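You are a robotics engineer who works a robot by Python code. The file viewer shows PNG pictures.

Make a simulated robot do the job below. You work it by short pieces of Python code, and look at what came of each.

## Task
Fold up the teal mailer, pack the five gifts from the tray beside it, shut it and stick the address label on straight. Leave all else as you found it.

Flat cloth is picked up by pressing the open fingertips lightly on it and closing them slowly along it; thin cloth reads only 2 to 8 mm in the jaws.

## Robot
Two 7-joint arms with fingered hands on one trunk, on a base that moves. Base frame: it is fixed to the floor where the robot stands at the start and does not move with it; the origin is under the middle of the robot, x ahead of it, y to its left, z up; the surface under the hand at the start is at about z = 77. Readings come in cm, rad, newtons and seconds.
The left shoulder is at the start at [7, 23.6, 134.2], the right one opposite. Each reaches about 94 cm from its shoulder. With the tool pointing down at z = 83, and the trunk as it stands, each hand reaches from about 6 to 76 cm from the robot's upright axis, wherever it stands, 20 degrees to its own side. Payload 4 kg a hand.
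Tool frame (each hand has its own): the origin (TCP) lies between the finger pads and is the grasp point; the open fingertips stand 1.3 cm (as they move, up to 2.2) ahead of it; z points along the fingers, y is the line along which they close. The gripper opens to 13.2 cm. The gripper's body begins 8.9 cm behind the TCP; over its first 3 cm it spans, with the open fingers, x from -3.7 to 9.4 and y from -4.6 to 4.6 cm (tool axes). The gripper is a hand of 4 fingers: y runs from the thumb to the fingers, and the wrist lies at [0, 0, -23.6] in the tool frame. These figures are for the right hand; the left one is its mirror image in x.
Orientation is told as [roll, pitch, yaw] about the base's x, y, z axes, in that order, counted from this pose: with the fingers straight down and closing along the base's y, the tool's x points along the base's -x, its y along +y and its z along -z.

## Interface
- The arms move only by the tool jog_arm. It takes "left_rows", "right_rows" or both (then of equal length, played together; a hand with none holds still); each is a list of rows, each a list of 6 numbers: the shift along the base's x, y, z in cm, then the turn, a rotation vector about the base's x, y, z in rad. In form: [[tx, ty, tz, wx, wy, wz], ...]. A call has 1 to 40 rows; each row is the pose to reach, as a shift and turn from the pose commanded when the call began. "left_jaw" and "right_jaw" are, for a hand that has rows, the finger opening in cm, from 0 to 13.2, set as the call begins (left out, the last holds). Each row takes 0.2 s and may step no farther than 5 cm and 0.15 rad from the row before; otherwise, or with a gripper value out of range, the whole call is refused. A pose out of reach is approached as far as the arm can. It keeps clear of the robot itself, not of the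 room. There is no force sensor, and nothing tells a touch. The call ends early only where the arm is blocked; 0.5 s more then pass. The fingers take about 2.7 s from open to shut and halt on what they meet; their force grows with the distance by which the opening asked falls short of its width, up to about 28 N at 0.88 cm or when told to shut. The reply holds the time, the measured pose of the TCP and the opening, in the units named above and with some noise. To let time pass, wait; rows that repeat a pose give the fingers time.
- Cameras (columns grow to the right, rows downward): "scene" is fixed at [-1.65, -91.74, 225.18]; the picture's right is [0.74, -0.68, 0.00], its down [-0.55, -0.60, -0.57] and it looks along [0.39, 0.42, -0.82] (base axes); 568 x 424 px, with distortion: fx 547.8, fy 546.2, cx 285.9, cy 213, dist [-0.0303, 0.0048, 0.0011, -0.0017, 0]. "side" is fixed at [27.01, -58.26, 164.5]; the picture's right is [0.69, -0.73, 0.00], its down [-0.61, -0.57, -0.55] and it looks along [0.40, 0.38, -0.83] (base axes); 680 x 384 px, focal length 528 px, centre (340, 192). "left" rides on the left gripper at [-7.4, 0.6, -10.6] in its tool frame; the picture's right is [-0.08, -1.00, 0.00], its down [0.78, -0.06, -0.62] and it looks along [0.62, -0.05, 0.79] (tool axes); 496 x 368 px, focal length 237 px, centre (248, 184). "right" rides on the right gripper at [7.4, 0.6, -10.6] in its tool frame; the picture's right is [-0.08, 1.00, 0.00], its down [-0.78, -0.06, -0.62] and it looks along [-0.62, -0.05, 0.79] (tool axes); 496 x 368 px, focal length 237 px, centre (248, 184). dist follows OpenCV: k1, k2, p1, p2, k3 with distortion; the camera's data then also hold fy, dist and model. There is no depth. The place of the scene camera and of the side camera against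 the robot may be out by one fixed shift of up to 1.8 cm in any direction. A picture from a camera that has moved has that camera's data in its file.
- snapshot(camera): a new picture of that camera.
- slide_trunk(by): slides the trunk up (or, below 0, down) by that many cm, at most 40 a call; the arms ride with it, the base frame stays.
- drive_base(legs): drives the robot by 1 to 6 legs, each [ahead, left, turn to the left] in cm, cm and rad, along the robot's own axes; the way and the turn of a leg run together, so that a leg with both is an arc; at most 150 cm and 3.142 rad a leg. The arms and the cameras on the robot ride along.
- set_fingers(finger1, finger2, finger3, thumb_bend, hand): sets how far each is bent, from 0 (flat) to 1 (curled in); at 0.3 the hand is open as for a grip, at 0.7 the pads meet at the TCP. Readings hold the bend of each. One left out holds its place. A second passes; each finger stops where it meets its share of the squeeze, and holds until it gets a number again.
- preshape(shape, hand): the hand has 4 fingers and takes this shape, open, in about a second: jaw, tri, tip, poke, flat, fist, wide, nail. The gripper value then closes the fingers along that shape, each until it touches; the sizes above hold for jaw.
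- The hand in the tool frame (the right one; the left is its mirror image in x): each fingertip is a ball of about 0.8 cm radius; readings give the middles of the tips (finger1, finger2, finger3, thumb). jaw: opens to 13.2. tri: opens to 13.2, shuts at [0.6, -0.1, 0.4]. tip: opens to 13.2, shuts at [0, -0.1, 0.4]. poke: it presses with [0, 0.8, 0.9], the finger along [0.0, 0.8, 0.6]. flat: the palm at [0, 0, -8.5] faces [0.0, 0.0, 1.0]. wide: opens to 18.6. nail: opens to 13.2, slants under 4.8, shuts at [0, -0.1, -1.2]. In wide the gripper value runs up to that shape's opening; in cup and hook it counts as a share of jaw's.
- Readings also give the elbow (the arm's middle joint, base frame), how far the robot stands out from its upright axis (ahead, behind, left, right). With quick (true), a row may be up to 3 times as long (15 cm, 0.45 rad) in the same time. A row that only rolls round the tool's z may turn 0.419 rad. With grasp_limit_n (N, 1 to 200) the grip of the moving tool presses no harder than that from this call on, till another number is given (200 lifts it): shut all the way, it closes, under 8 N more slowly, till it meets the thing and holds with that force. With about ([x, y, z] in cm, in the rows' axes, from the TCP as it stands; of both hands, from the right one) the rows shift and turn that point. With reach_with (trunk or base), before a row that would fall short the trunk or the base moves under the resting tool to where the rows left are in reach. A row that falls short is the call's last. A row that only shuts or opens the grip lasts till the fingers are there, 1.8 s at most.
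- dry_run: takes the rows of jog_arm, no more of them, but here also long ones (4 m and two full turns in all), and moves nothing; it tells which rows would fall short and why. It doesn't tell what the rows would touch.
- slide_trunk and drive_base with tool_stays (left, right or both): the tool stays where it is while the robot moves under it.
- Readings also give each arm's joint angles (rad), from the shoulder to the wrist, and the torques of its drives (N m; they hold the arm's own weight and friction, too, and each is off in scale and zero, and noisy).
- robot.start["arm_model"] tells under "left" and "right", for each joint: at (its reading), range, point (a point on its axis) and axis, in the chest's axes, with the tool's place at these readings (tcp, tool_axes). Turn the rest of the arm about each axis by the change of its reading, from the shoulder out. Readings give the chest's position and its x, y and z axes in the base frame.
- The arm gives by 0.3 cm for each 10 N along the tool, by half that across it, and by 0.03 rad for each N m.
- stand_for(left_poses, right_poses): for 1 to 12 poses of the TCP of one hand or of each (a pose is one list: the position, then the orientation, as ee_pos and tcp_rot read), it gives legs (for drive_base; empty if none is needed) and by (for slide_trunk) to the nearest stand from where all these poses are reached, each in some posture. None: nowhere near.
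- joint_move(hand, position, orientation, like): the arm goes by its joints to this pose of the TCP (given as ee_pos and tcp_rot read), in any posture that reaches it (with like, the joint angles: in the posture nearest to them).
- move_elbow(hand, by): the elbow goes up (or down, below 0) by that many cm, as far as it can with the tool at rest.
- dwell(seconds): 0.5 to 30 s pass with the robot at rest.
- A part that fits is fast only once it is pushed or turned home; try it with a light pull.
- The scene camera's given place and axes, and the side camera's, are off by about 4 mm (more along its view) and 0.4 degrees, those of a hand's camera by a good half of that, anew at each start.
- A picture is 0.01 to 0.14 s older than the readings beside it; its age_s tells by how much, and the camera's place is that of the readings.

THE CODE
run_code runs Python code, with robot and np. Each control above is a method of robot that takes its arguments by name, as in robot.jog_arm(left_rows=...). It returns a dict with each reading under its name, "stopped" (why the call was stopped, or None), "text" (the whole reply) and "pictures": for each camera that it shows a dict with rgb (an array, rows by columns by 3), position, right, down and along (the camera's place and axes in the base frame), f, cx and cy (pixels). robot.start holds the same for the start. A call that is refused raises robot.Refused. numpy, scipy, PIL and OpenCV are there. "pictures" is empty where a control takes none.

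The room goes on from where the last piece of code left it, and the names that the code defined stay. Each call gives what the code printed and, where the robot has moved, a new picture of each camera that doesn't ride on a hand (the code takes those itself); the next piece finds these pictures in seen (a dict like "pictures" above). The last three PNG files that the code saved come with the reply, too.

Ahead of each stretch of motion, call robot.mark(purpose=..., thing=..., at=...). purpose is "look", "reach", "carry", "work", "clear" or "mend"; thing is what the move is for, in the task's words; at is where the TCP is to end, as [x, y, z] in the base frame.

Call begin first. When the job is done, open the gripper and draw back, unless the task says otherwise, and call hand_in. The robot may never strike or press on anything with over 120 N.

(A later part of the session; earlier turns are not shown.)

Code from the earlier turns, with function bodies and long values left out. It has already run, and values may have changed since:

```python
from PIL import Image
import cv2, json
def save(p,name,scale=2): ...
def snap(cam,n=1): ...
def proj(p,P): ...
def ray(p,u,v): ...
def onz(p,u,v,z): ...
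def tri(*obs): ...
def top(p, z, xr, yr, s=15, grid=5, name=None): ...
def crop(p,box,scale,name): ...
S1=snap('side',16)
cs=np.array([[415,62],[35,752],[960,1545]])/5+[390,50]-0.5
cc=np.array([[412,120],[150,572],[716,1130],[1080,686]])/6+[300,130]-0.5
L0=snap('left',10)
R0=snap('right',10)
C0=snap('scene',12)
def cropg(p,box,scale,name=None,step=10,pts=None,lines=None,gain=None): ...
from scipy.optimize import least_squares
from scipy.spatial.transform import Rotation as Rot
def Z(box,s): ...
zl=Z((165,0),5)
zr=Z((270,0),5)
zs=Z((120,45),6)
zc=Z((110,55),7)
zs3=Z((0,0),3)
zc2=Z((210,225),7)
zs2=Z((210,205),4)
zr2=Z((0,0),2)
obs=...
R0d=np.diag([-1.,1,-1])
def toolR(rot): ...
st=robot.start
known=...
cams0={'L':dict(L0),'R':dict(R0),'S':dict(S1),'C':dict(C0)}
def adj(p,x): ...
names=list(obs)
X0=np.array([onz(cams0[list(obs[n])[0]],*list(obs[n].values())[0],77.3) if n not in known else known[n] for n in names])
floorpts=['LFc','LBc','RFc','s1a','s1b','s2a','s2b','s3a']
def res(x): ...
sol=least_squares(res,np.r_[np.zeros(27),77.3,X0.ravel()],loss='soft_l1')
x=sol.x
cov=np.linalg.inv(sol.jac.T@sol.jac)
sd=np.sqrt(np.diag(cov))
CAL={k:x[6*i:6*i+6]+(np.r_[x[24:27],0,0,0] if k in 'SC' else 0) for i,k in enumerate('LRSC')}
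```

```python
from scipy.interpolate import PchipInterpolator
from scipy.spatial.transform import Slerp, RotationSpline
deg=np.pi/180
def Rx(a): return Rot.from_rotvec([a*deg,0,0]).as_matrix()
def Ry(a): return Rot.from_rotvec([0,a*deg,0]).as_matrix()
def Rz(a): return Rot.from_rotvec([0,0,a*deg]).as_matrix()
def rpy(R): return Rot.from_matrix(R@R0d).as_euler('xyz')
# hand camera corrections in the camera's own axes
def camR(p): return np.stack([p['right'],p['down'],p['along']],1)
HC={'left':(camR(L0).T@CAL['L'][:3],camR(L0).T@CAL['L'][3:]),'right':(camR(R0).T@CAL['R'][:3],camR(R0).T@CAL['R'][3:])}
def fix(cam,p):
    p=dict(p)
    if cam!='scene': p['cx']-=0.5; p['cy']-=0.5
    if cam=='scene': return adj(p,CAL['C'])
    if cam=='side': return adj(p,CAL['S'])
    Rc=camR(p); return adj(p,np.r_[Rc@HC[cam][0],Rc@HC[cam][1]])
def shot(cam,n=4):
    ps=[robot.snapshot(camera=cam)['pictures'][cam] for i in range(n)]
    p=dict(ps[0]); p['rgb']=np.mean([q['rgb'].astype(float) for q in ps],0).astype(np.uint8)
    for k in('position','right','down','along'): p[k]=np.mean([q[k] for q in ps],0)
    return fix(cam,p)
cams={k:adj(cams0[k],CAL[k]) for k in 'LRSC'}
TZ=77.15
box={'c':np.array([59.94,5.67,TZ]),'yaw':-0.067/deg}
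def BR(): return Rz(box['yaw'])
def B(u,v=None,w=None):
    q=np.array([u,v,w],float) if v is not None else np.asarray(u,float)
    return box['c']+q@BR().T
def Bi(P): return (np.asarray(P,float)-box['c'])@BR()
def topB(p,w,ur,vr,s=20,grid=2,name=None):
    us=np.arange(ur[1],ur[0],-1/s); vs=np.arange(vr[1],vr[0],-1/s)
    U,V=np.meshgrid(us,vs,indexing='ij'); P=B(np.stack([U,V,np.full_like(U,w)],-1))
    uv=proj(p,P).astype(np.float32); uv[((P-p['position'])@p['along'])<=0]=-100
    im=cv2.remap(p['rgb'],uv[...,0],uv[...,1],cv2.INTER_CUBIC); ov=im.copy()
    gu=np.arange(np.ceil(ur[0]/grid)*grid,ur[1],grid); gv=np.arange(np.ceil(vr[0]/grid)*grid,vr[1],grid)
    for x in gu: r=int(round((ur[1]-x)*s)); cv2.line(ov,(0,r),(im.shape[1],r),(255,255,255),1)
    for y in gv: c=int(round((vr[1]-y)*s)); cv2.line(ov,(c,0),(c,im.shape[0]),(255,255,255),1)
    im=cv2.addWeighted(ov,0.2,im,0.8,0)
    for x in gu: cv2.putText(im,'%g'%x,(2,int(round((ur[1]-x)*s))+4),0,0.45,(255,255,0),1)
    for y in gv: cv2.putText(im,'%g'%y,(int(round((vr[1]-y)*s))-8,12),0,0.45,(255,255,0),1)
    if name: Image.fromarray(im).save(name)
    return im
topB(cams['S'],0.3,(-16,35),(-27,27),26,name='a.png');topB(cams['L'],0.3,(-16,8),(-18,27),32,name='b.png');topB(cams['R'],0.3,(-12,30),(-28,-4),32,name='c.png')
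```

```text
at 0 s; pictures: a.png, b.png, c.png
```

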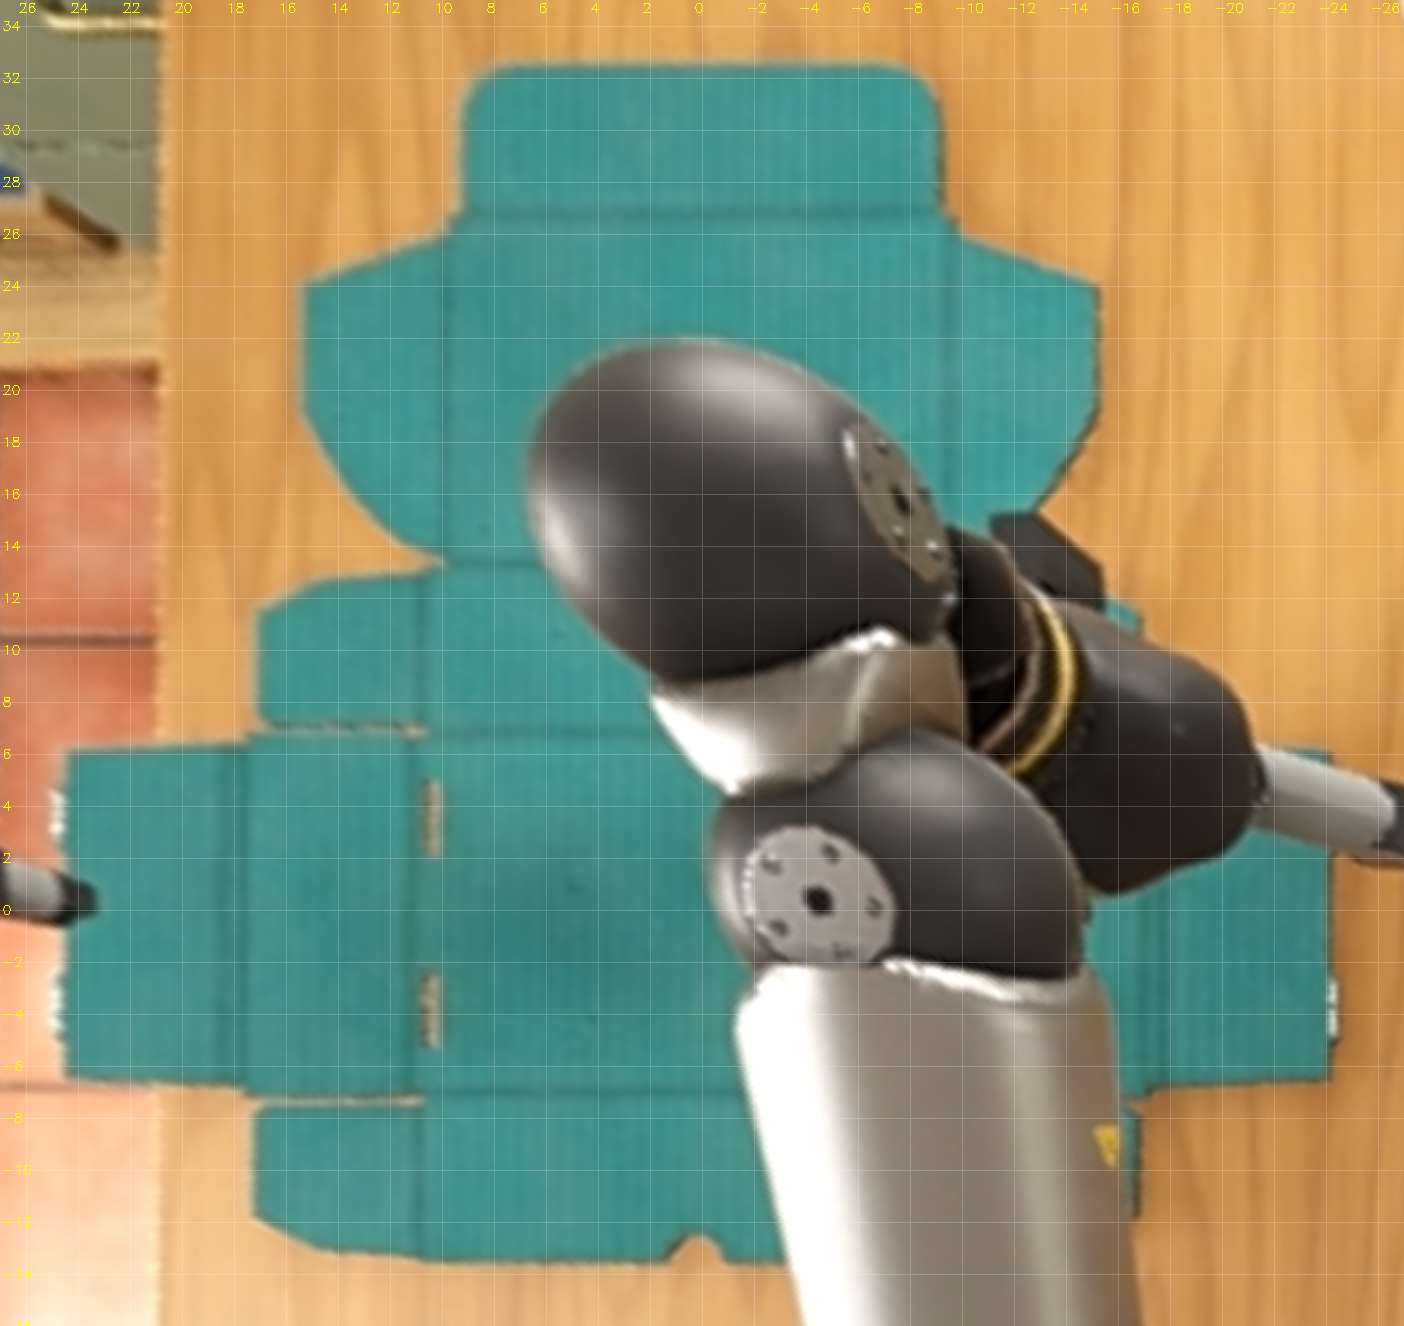

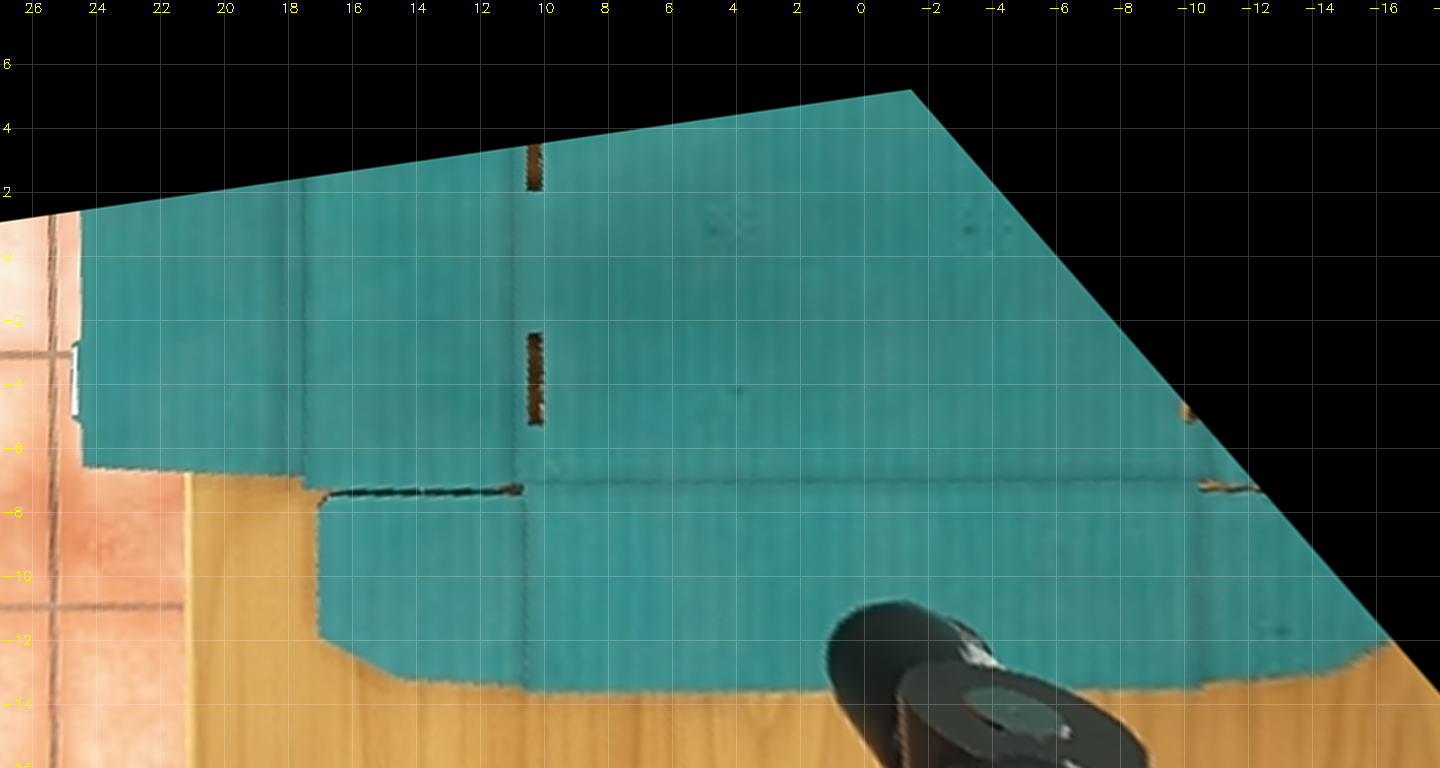

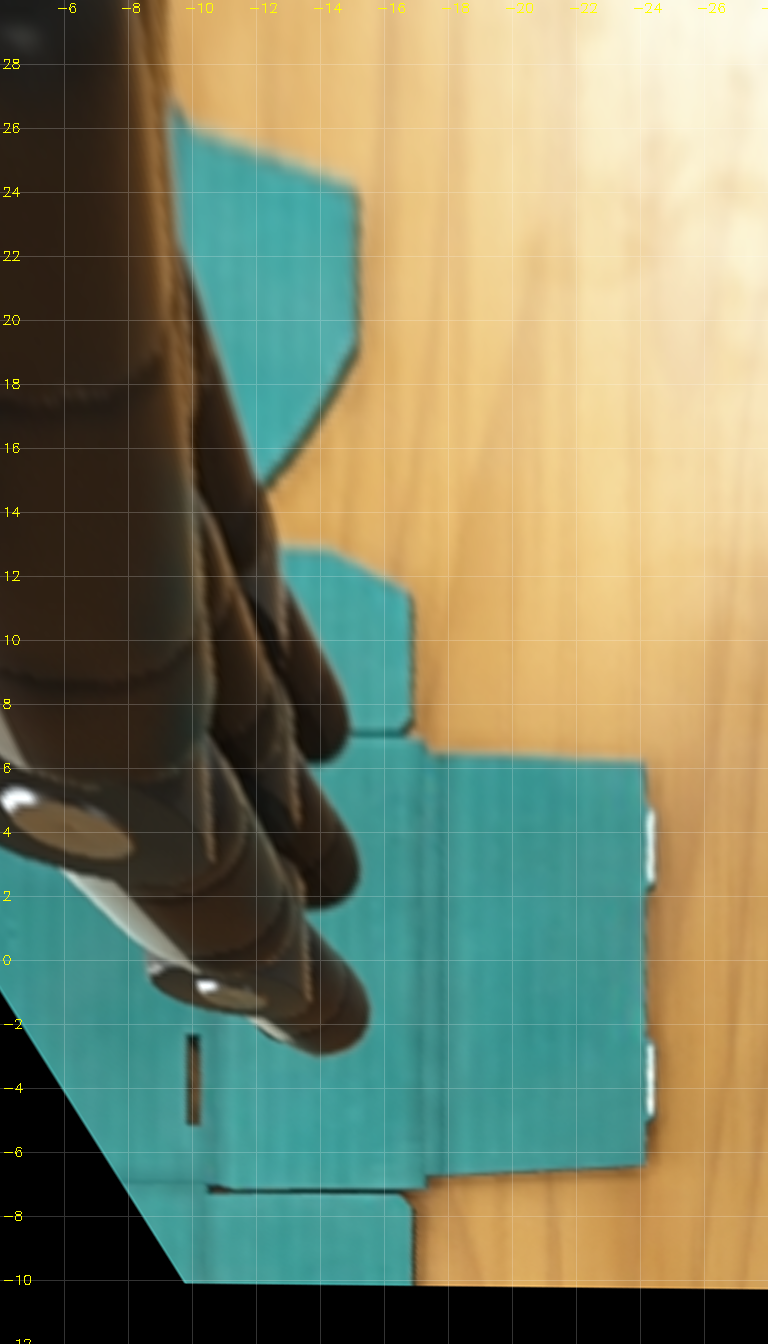

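```python
box['c']=B(-0.1,0.12,0); box['yaw']=-0.065/deg
cmd={h:(np.array(st[h+'_ee_pos'],float),toolR(np.zeros(3))) for h in('left','right')}
last=dict(st)
def rep(r,hands=('left','right')):
    global last
    last=r
    if r.get('stopped'): print('STOPPED',r['stopped'])
    for h in hands:
        p=np.array(r[h+'_ee_pos']); R=toolR(r[h+'_tcp_rot'])
        print(h,'pos',p,'err',np.round(p-cmd[h][0],2),'roterr',np.round(Rot.from_matrix(R@cmd[h][1].T).as_rotvec(),3),'w',r[h+'_width'],'box',np.round(Bi(p),2))
        print('   q',r[h+'_joint angles'],'tau',r[h+'_joint torques'])
    extra=[l for l in r['text'].split('\n') if not any(l.startswith(k) for k in('left_','right_','trunk travel','robot x','stands out','chest '))]
    print(extra)
def rows_of(h,poses):
    p0,Rr=cmd[h]
    return [list(map(float,np.r_[p-p0,Rot.from_matrix(R@Rr.T).as_rotvec()])) for p,R in poses]
def play(left=None,right=None,show=True,**kw):
    n=max(len(left or []),len(right or [])); seq={}
    for h,s in(('left',left),('right',right)):
        if s: seq[h]=list(s)+[s[-1]]*(n-len(s))
    i=0
    while i<n:
        j=min(n,i+40)
        # keep the turn from the call's start under pi
        for h,s in seq.items():
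            for k in range(i,j):
                if Rot.from_matrix(s[k][1]@cmd[h][1].T).magnitude()>3.0: j=min(j,k); break
        a={h+'_rows':rows_of(h,s[i:j]) for h,s in seq.items()}
        r=robot.jog_arm(**a,**kw); kw={k:v for k,v in kw.items() if not k.endswith('_jaw')}
        for h,s in seq.items(): cmd[h]=(s[j-1][0].copy(),s[j-1][1].copy())
        i=j
        if r.get('stopped'): break
    if show or r.get('stopped'): rep(r,list(seq))
    else:
        global last; last=r
    return r
def dry(left=None,right=None):
    a={}; n=max(len(left or []),len(right or []))
    for h,s in(('left',left),('right',right)):
        if s:
            s=list(s)+[s[-1]]*(n-len(s))
            idx=np.unique(np.round(np.linspace(0,n-1,min(n,40))).astype(int)); a[h+'_rows']=rows_of(h,[s[i] for i in idx])
    r=robot.dry_run(**a); print(r['text'][:900]); return r
def path(h,wps,v=2.5,wv=0.11,n=None,start=None,ease=True):
    # smooth path through waypoints (p,R); v cm per row, wv rad per row
    W=[start or cmd[h]]+list(wps); P=np.array([w[0] for w in W]); Rs=Rot.from_matrix([w[1] for w in W])
    d=np.maximum(np.maximum(np.linalg.norm(np.diff(P,axis=0),axis=1)/v,(Rs[1:]*Rs[:-1].inv()).magnitude()/wv),1e-3)
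    t=np.r_[0,np.cumsum(d)]; fp=PchipInterpolator(t,P); fr=Slerp(t,Rs)
    N=n or max(1,int(np.ceil(t[-1]*(1.2 if ease else 1))))
    s=np.arange(1,N+1)/N
    if ease and N>3:
        a=0.17; k=1/(1-a); s=np.where(s<a,k*s*s/(2*a),np.where(s>1-a,1-k*(1-s)**2/(2*a),k*(s-a/2)))
    tt=np.clip(s*t[-1],0,t[-1])
    return list(zip(fp(tt),fr(tt).as_matrix()))
def HR(yaw=0,lu=0,lv=0):
    # hand pointing down, turned by yaw; then wrist leaning toward +u by lu and toward +v by lv (degrees), box axes
    return BR()@Ry(lu)@Rx(-lv)@Rz(yaw)@R0d
def tips(h,r=None):
    r=r or last; p=np.array(r[h+'_ee_pos']); R=toolR(r[h+'_tcp_rot']); return p+np.array(r[h+'_fingertips'])@R.T
AM=st['arm_model']
def fk(h,q,r=None):
    r=r or last; m=AM[h]; R=np.eye(3); t=np.zeros(3); pts=[];axs=[]
    for i in range(7):
        a=np.array(m['axis'][i]); c=np.array(m['point'][i]); pts.append(R@c+t); axs.append(R@a)
        Ri=Rot.from_rotvec(a/np.linalg.norm(a)*(q[i]-m['at'][i])).as_matrix(); t=t+R@(c-Ri@c); R=R@Ri
    Cx=np.array(r['chest axes']).T; c0=np.array(r['chest position'])
    return c0+Cx@(R@np.array(m['tcp'])+t),Cx@R@np.array(m['tool_axes']).T,c0+np.array(pts)@Cx.T,np.array(axs)@Cx.T
for h in cmd: print(fk(h,st[h+'_joint angles'])[:2])
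robot.mark(purpose='reach',thing='front wall of the teal mailer',at=list(B(-12,-4.5,1)))
r=robot.preshape(shape='nail',hand='right'); rep(r); print(r['right_fingertips'],r['right_bend'])
Rn=shot('right'); save(Rn,'r.png')
```

```text
(array([56.248, 23.615, 92.032]), array([[-1.   ,  0.001,  0.005],
       [ 0.001,  1.   , -0.001],
       [-0.005, -0.001, -1.   ]]))
(array([ 54.815, -22.246,  89.312]), array([[-1.   ,  0.001,  0.004],
       [ 0.001,  1.   ,  0.001],
       [-0.004,  0.001, -1.   ]]))
left pos [56.54 23.6  91.68] err [-0.05  0.    0.  ] roterr [ 0.001  0.001 -0.   ] w 13.19 box [-4.46 17.55 14.53]
   q [0.368, 0.024, -0.038, 1.648, 0.087, -2.016, 1.518] tau [17.22, 1.24, 2.24, 5.75, -0.27, 0.05, 0.12]
right pos [ 55.03 -22.26  89.05] err [-0.04  0.    0.01] roterr [0. 0. 0.] w 13.2 box [ -2.99 -28.31  11.9 ]
   q [0.307, -0.063, 0.066, 1.656, -0.206, -1.967, -1.424] tau [15.32, -2.25, 0.47, 6.38, 0.25, -0.45, -0.01]
['clock: 0.9']
[[2.23, 10.02, -1.08], [-0.1, 7.36, 0.5], [-2.29, 10.0, -1.0], [-0.01, -7.6, 0.33]] [0.04, 0.3, 0.04, 0.25]
at 1 s; pictures: scene, side, r.png
```

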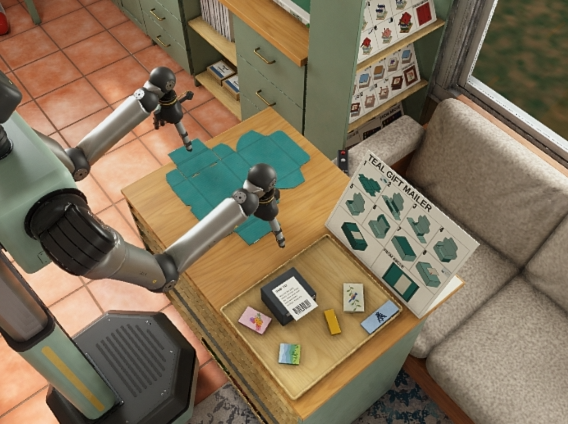

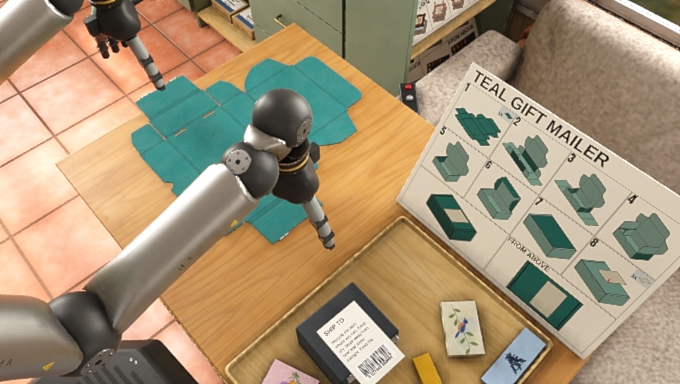

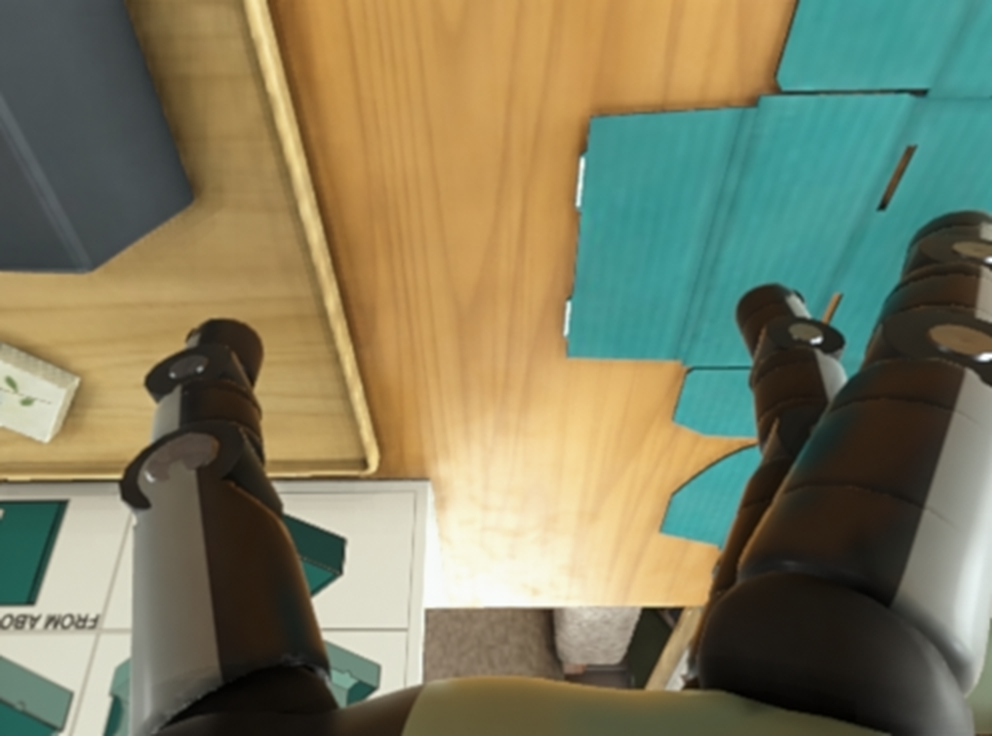

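```python
def at(tip,R,local): return (np.asarray(tip)-R@np.asarray(local,float),R)
RL=HR(0); RR=HR(-90,lu=-20)
pl=path('left',[(B(0.5,7.5,9),RL),(B(1,5.5,3.6),RL)],n=16)
pr=path('right',[at(B(-16.5,-4.5,4.2),RR,[0,-3.2,-0.5])],n=18)
d=dry(pl,pr)
```

```text
every row is in reach
left fingertips at the last pose, as now bent (base frame): [[63.8, 18.4, 80.4], [61.5, 18.6, 80.4], [59.2, 18.7, 80.4], [60.5, 3.6, 80.5]]
right fingertips at the last pose, as now bent (base frame): [[55.3, 3.8, 86.4], [53.3, 1.6, 84.1], [55.0, -0.8, 86.4], [39.2, 2.5, 79.1]]
at 1 s; pictures: scene, side
```

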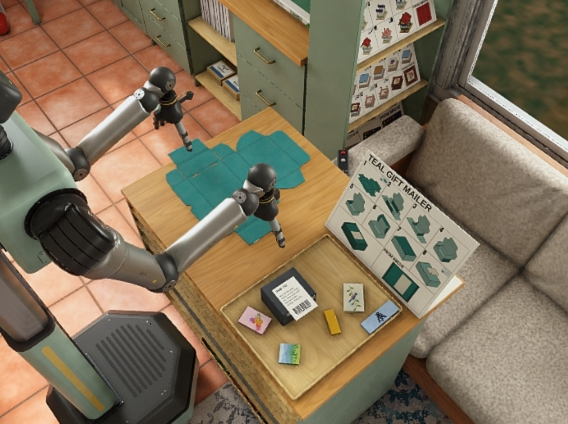

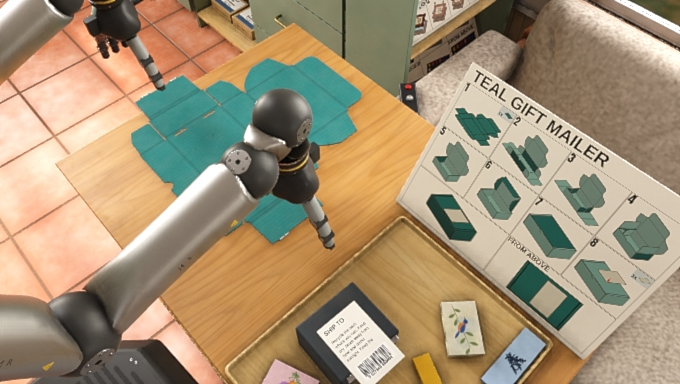

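```python
r=play(pl,pr,left_jaw=3.5,right_jaw=4.0)
for h in cmd: print(h,r[h+'_fingertips'],r[h+'_bend'],Bi(tips(h)))
Lp=shot('left');Rp=shot('right'); cropg(Lp,(0,0,496,368),3,'l.png'); cropg(Rp,(0,0,496,368),3,'r.png')
```

```text
left pos [61.15 11.33 81.05] err [-0.05  0.11  0.3 ] roterr [-0.003  0.004  0.   ] w 3.43 box [0.94 5.61 3.9 ]
   q [0.485, -0.11, -0.222, 1.152, 0.133, -1.649, 1.62] tau [18.69, -2.51, 1.68, 6.17, -0.21, -0.05, 0.12]
right pos [46.02  2.16 82.26] err [-0.24 -0.01  0.29] roterr [-0.002  0.004 -0.003] w 3.97 box [-13.56  -4.53   5.11]
   q [0.291, 0.148, -1.11, 1.712, 0.648, -1.58, 0.531] tau [10.85, -6.71, 4.95, 6.06, 0.37, -0.09, -0.05]
['clock: 5.7', "left joints allow a turn about the tool's z of: [6.283, -2.269]", "right joints allow a turn about the tool's z of: [3.142, -5.236]"]
left [[-2.26, 2.51, 0.54], [0.04, 2.48, 0.42], [2.36, 2.56, 0.48], [-0.03, -2.71, 0.42]] [0.6, 0.6, 0.6, 0.59] [[ 3.197  8.115  3.343]
 [ 0.898  8.085  3.473]
 [-1.422  8.165  3.422]
 [ 0.968  2.895  3.488]]
right [[2.28, 9.91, -0.83], [0.03, 2.84, -1.07], [-2.35, 9.75, -0.8], [-0.03, -3.03, -1.3]] [0.05, 0.62, 0.05, 0.43] [[ -4.51   -2.268   9.238]
 [-11.252  -4.5     7.077]
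 [ -4.665  -6.897   9.165]
 [-16.854  -4.546   5.309]]
at 6 s; pictures: scene, side, l.png, r.png
```

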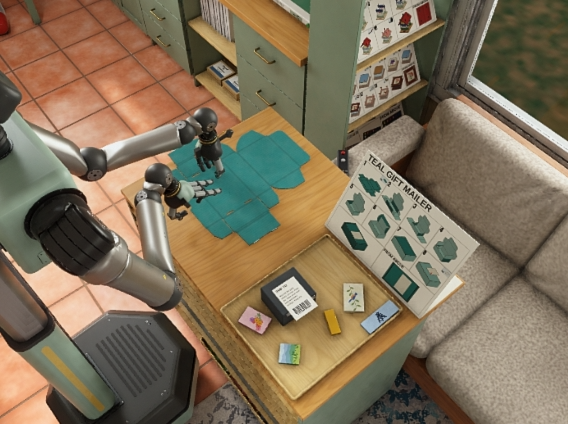

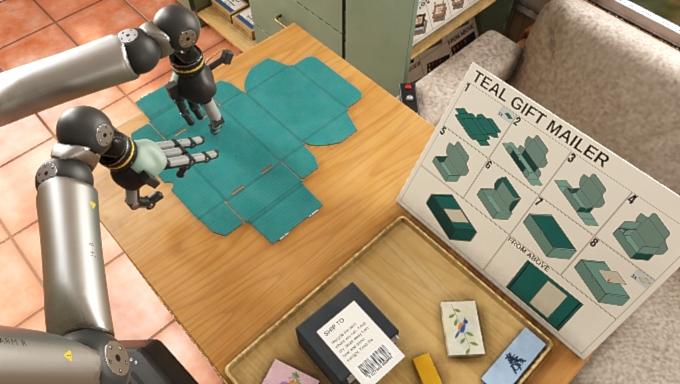

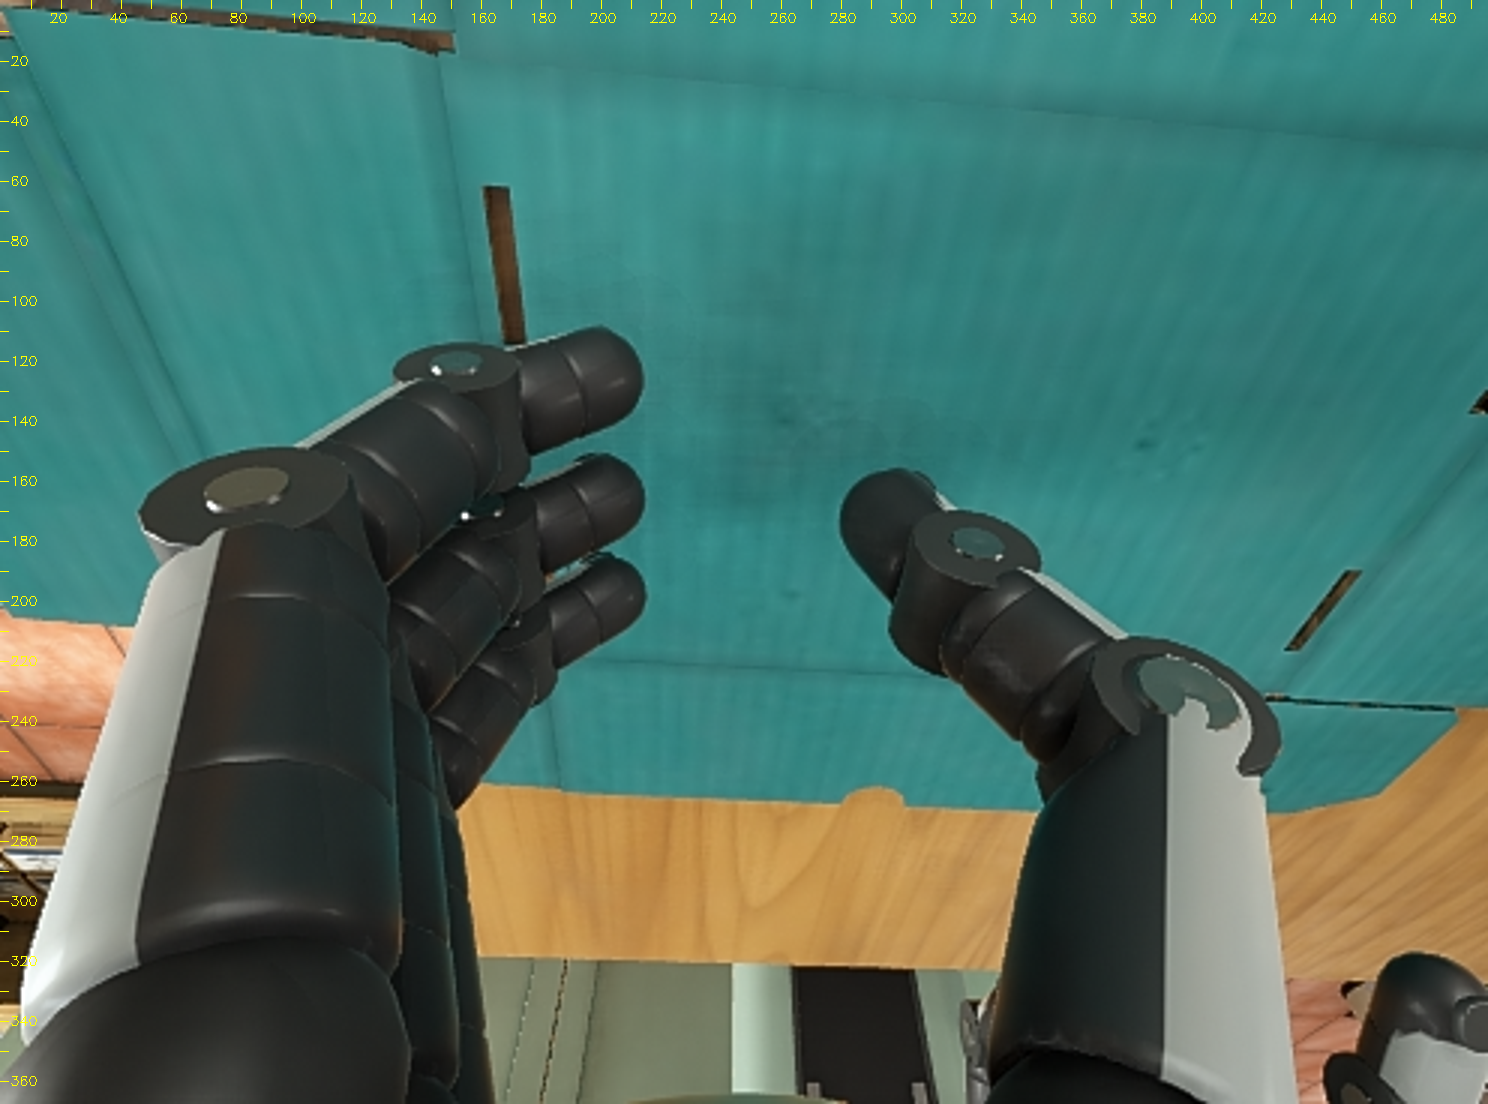

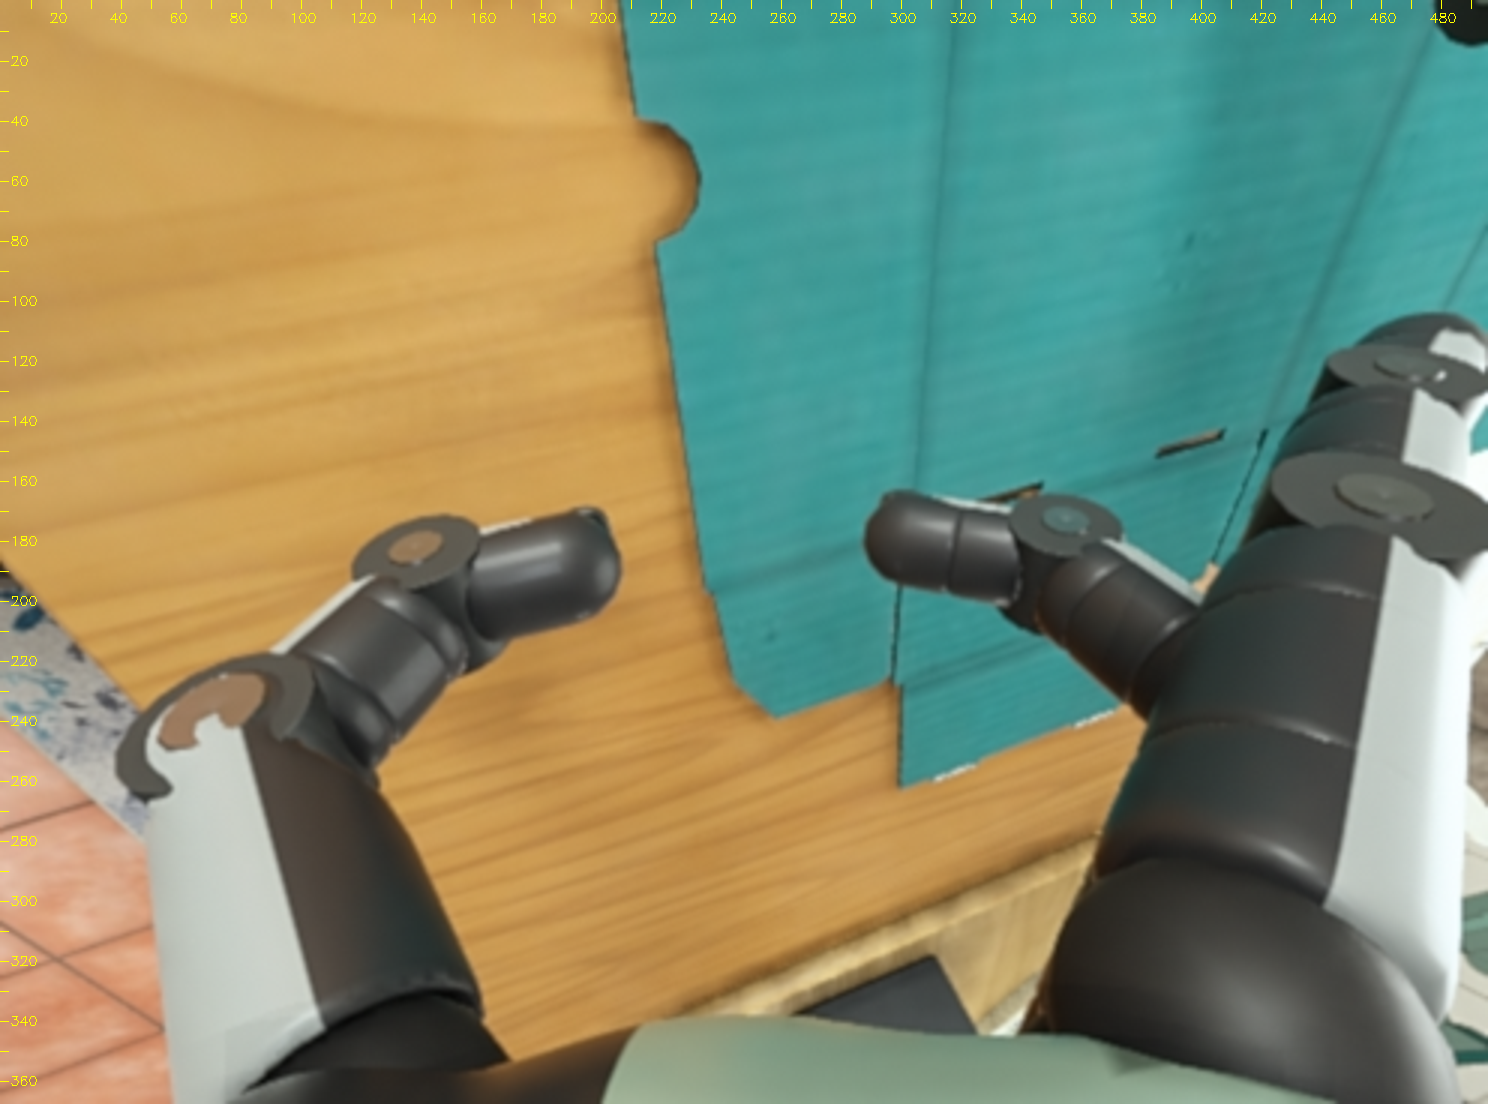

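```python
def toolpt(p,h,u,v,xplane,r=None):
    r=r or last; P=np.array(r[h+'_ee_pos']); R=toolR(r[h+'_tcp_rot'])
    o=R.T@(p['position']-P); d=R.T@ray(p,u,v); return o+d*(xplane-o[0])/d[0]
z3=Z((0,0),3)
print('R thumb DIP',toolpt(Rp,'right',*z3(415,546),0.9),'PIP',toolpt(Rp,'right',*z3(213,712),1.1),'tip',toolpt(Rp,'right',*z3(570,565),0),'nail',toolpt(Rp,'right',*z3(602,514),0.3))
print('R f2 DIP',toolpt(Rp,'right',*z3(1066,519),0.9),'tip',toolpt(Rp,'right',*z3(914,540),0))
print('R f1 DIP',toolpt(Rp,'right',*z3(1410,365),3.2),'PIP',toolpt(Rp,'right',*z3(1385,495),3.3))
print('L thumb DIP',toolpt(Lp,'left',*z3(977,542),-0.9),'PIP',toolpt(Lp,'left',*z3(1188,690),-1.1),'tip',toolpt(Lp,'left',*z3(892,522),0))
print('L f1 DIP',toolpt(Lp,'left',*z3(456,363),-3.2),'PIP',toolpt(Lp,'left',*z3(246,489),-3.3),'tip',toolpt(Lp,'left',*z3(590,378),-2.3))
for nm,o in {
 's3a':[(Lp,*z3(1292,650)),(cams['R'],*zr(933,361)),(cams['L'],*zl(1641,650))],
 's3b':[(Lp,*z3(1354,571)),(cams['R'],*zr(855,521)),(Rp,*z3(1043,486))],
 'earR':[(Lp,*z3(1380,795)),(Rp,*z3(778,718))],
 'notchL':[(Lp,*z3(841,806)),(Rp,*z3(637,118))],
 'notchR':[(Lp,*z3(905,808)),(Rp,*z3(656,242))],
 'FTL':[(Lp,*z3(560,790)),(cams['L'],*zl(640,849))],
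 'RIF':[(Rp,*z3(902,788)),(cams['R'],*zr(127,289))],
 'FTR':[(Rp,*z3(709,591)),(cams['L'],*zl(1415,937))],
 's2b':[(Lp,*z3(496,186)),(cams['S'],*zs(567,397))],
 }.items():
    X,e=tri(*o); print(nm,X,Bi(X),e)
cropg(Rp,(100,150,230,230),10,'a.png',gain=0.6)
cropg(Lp,(420,300,496,368),12,'b.png',gain=0.6)
Sp=shot('side',6); cropg(Sp,(100,130,240,230),10,'c.png',gain=0.7)
```

```text
R thumb DIP [ 0.9   -5.009 -1.388] PIP [ 1.1   -6.162 -4.817] tip [ 0.    -2.785 -0.98 ] nail [ 0.3   -2.335  0.056]
R f2 DIP [ 0.9    5.071 -1.755] tip [ 0.     3.052 -0.879]
R f1 DIP [ 3.2    8.643 -2.112] PIP [ 3.3    6.409 -4.883]
L thumb DIP [-0.9   -3.686 -1.728] PIP [-1.1   -5.394 -4.714] tip [ 0.    -2.844 -0.048]
L f1 DIP [-3.2    3.72  -1.759] PIP [-3.3    4.574 -4.938] tip [-2.3    2.378  0.011]
s3a [54.155 -4.123 77.557] [ -5.037 -10.268   0.407] [array([-1.5, -0. ]), array([-0.8,  0.7]), array([0.8, 0.3])]
s3b [57.038 -4.177 77.52 ] [ -2.157 -10.135   0.37 ] [array([-3.3, -0.5]), array([-0.2,  1.5]), array([-0.4,  1.9])]
earR [ 47.41  -10.341  77.554] [-11.364 -16.911   0.404] [array([-2.6, -1.5]), array([0.9, 2. ])]
notchL [46.708  7.784 77.774] [-13.242   1.129   0.624] [array([-1.6, -0.1]), array([1.1, 3.5])]
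notchR [46.601  5.632 77.739] [-13.209  -1.024   0.589] [array([-2.1, -0.4]), array([1.3, 3.6])]
FTL [47.011 17.151 77.415] [-13.548  10.497   0.265] [array([-0.1, -0.1]), array([0.1, 0.1])]
RIF [ 52.083 -17.943  77.299] [ -6.207 -24.194   0.149] [array([-1. ,  0.3]), array([0.3, 1.7])]
FTR [46.061 -3.52  77.702] [-13.153 -10.192   0.552] [array([0.9, 1.5]), array([-1.4, -0.4])]
s2b [65.572 15.566 77.476] [ 5.077 10.121  0.326] [array([-0. ,  0.1]), array([-0., -0.])]
at 6 s; pictures: a.png, b.png, c.png
```

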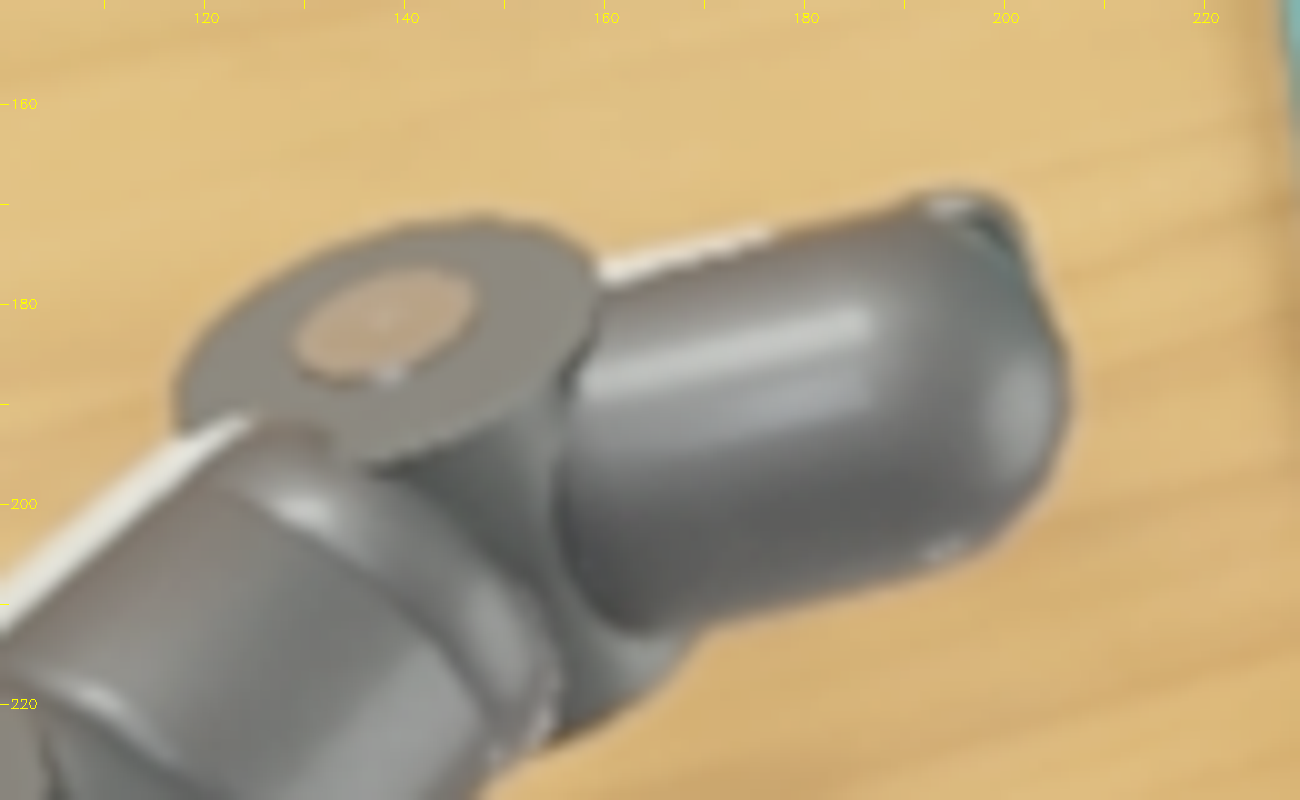

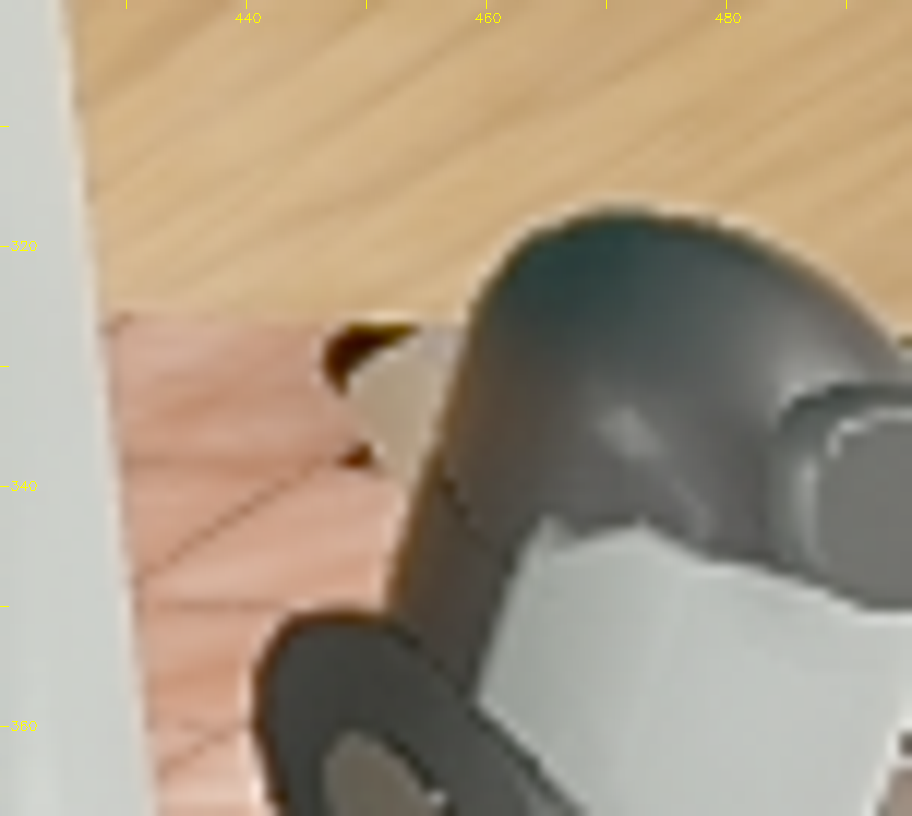

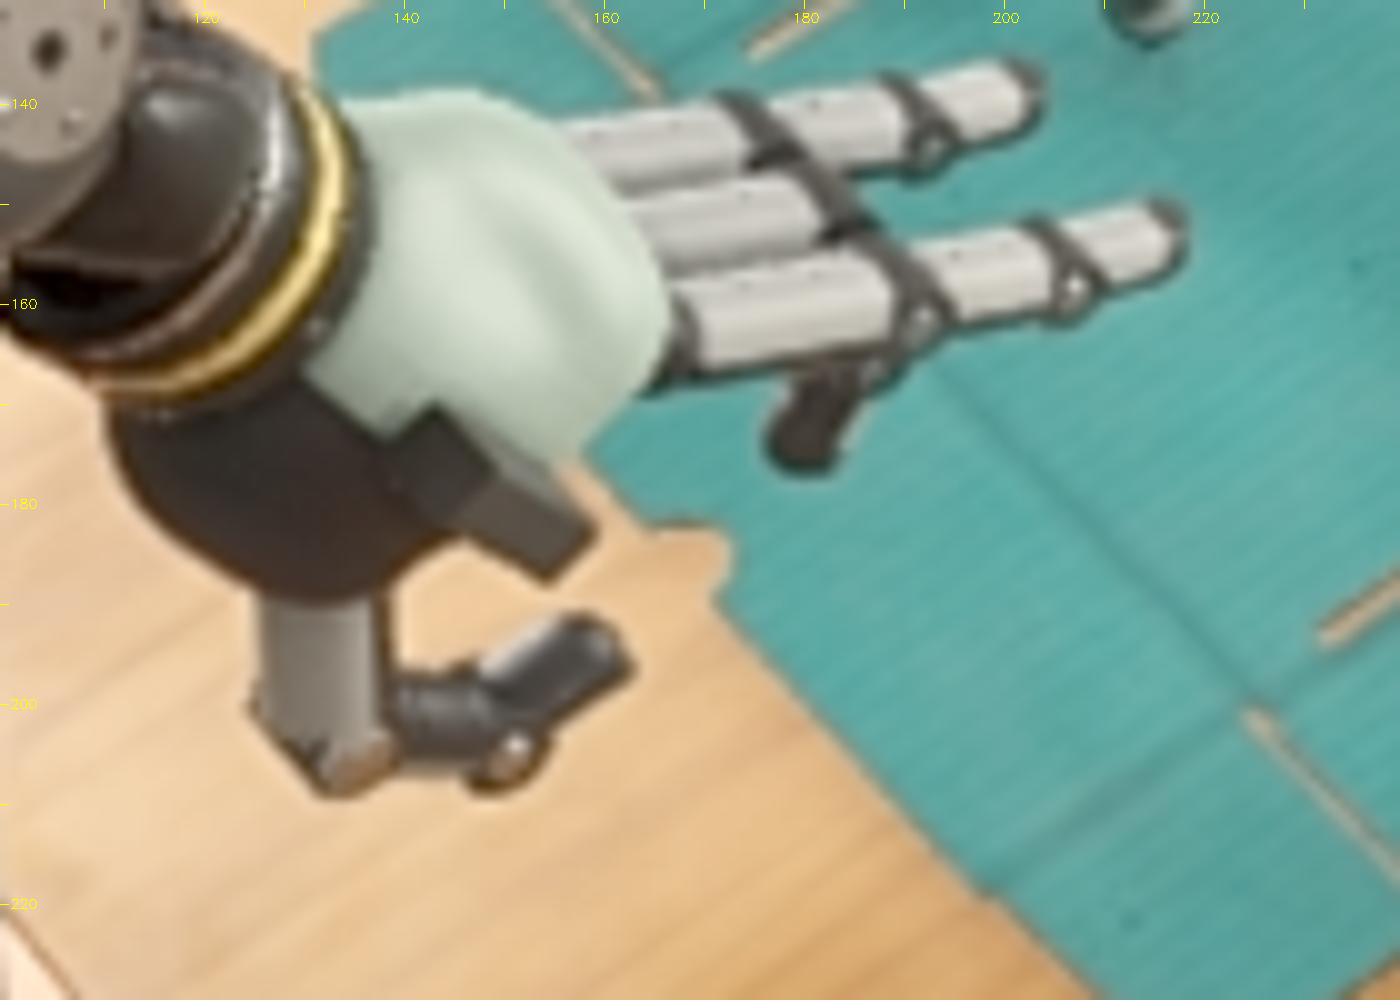

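```python
def rawshot(cam,n=4):
    ps=[robot.snapshot(camera=cam)['pictures'][cam] for i in range(n)]
    p=dict(ps[0]); p['rgb']=np.mean([q['rgb'].astype(float) for q in ps],0).astype(np.uint8)
    for k in('position','right','down','along'): p[k]=np.mean([q[k] for q in ps],0)
    if cam!='scene': p['cx']-=0.5; p['cy']-=0.5
    return p
def ballline(p,c,r=0.8):
    d=c-p['position']; D=np.linalg.norm(d); d=d/D; a=np.cross(d,[0.3,0.5,0.8]); a/=np.linalg.norm(a); b=np.cross(d,a)
    t=np.linspace(0,2*np.pi,25)[:,None]; return c-d*r*r/D+r*np.sqrt(1-r*r/D/D)*(np.cos(t)*a+np.sin(t)*b)
L1=rawshot('left',6); R1=rawshot('right',6); st1=dict(last)
a=cropg(L1,(150,90,350,230),5,lines=[ballline(L1,c) for c in tips('left')],gain=0.7)
b=cropg(R1,(150,120,350,260),5,lines=[ballline(R1,c) for c in tips('right')],gain=0.7)
Image.fromarray(np.vstack([a,b])).save('a.png')
a=cropg(cams0['L'],(50,90,440,230),4,lines=[ballline(cams0['L'],c) for c in tips('left',st)],gain=0.7)
b=cropg(cams0['R'],(50,90,440,230),4,lines=[ballline(cams0['R'],c) for c in tips('right',st)],gain=0.7)
Image.fromarray(np.vstack([a,b])).save('b.png')
print(L1['position'],np.array(last['left_ee_pos'])+toolR(last['left_tcp_rot'])@[-7.4,0.6,-10.6])
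print(R1['position'],np.array(last['right_ee_pos'])+toolR(last['right_tcp_rot'])@[7.4,0.6,-10.6])
```

```text
[68.49 11.34 91.61] [68.618 11.477 91.618]
[43.65  9.8  92.16] [43.512  9.769 92.423]
at 6 s; pictures: a.png, b.png
```

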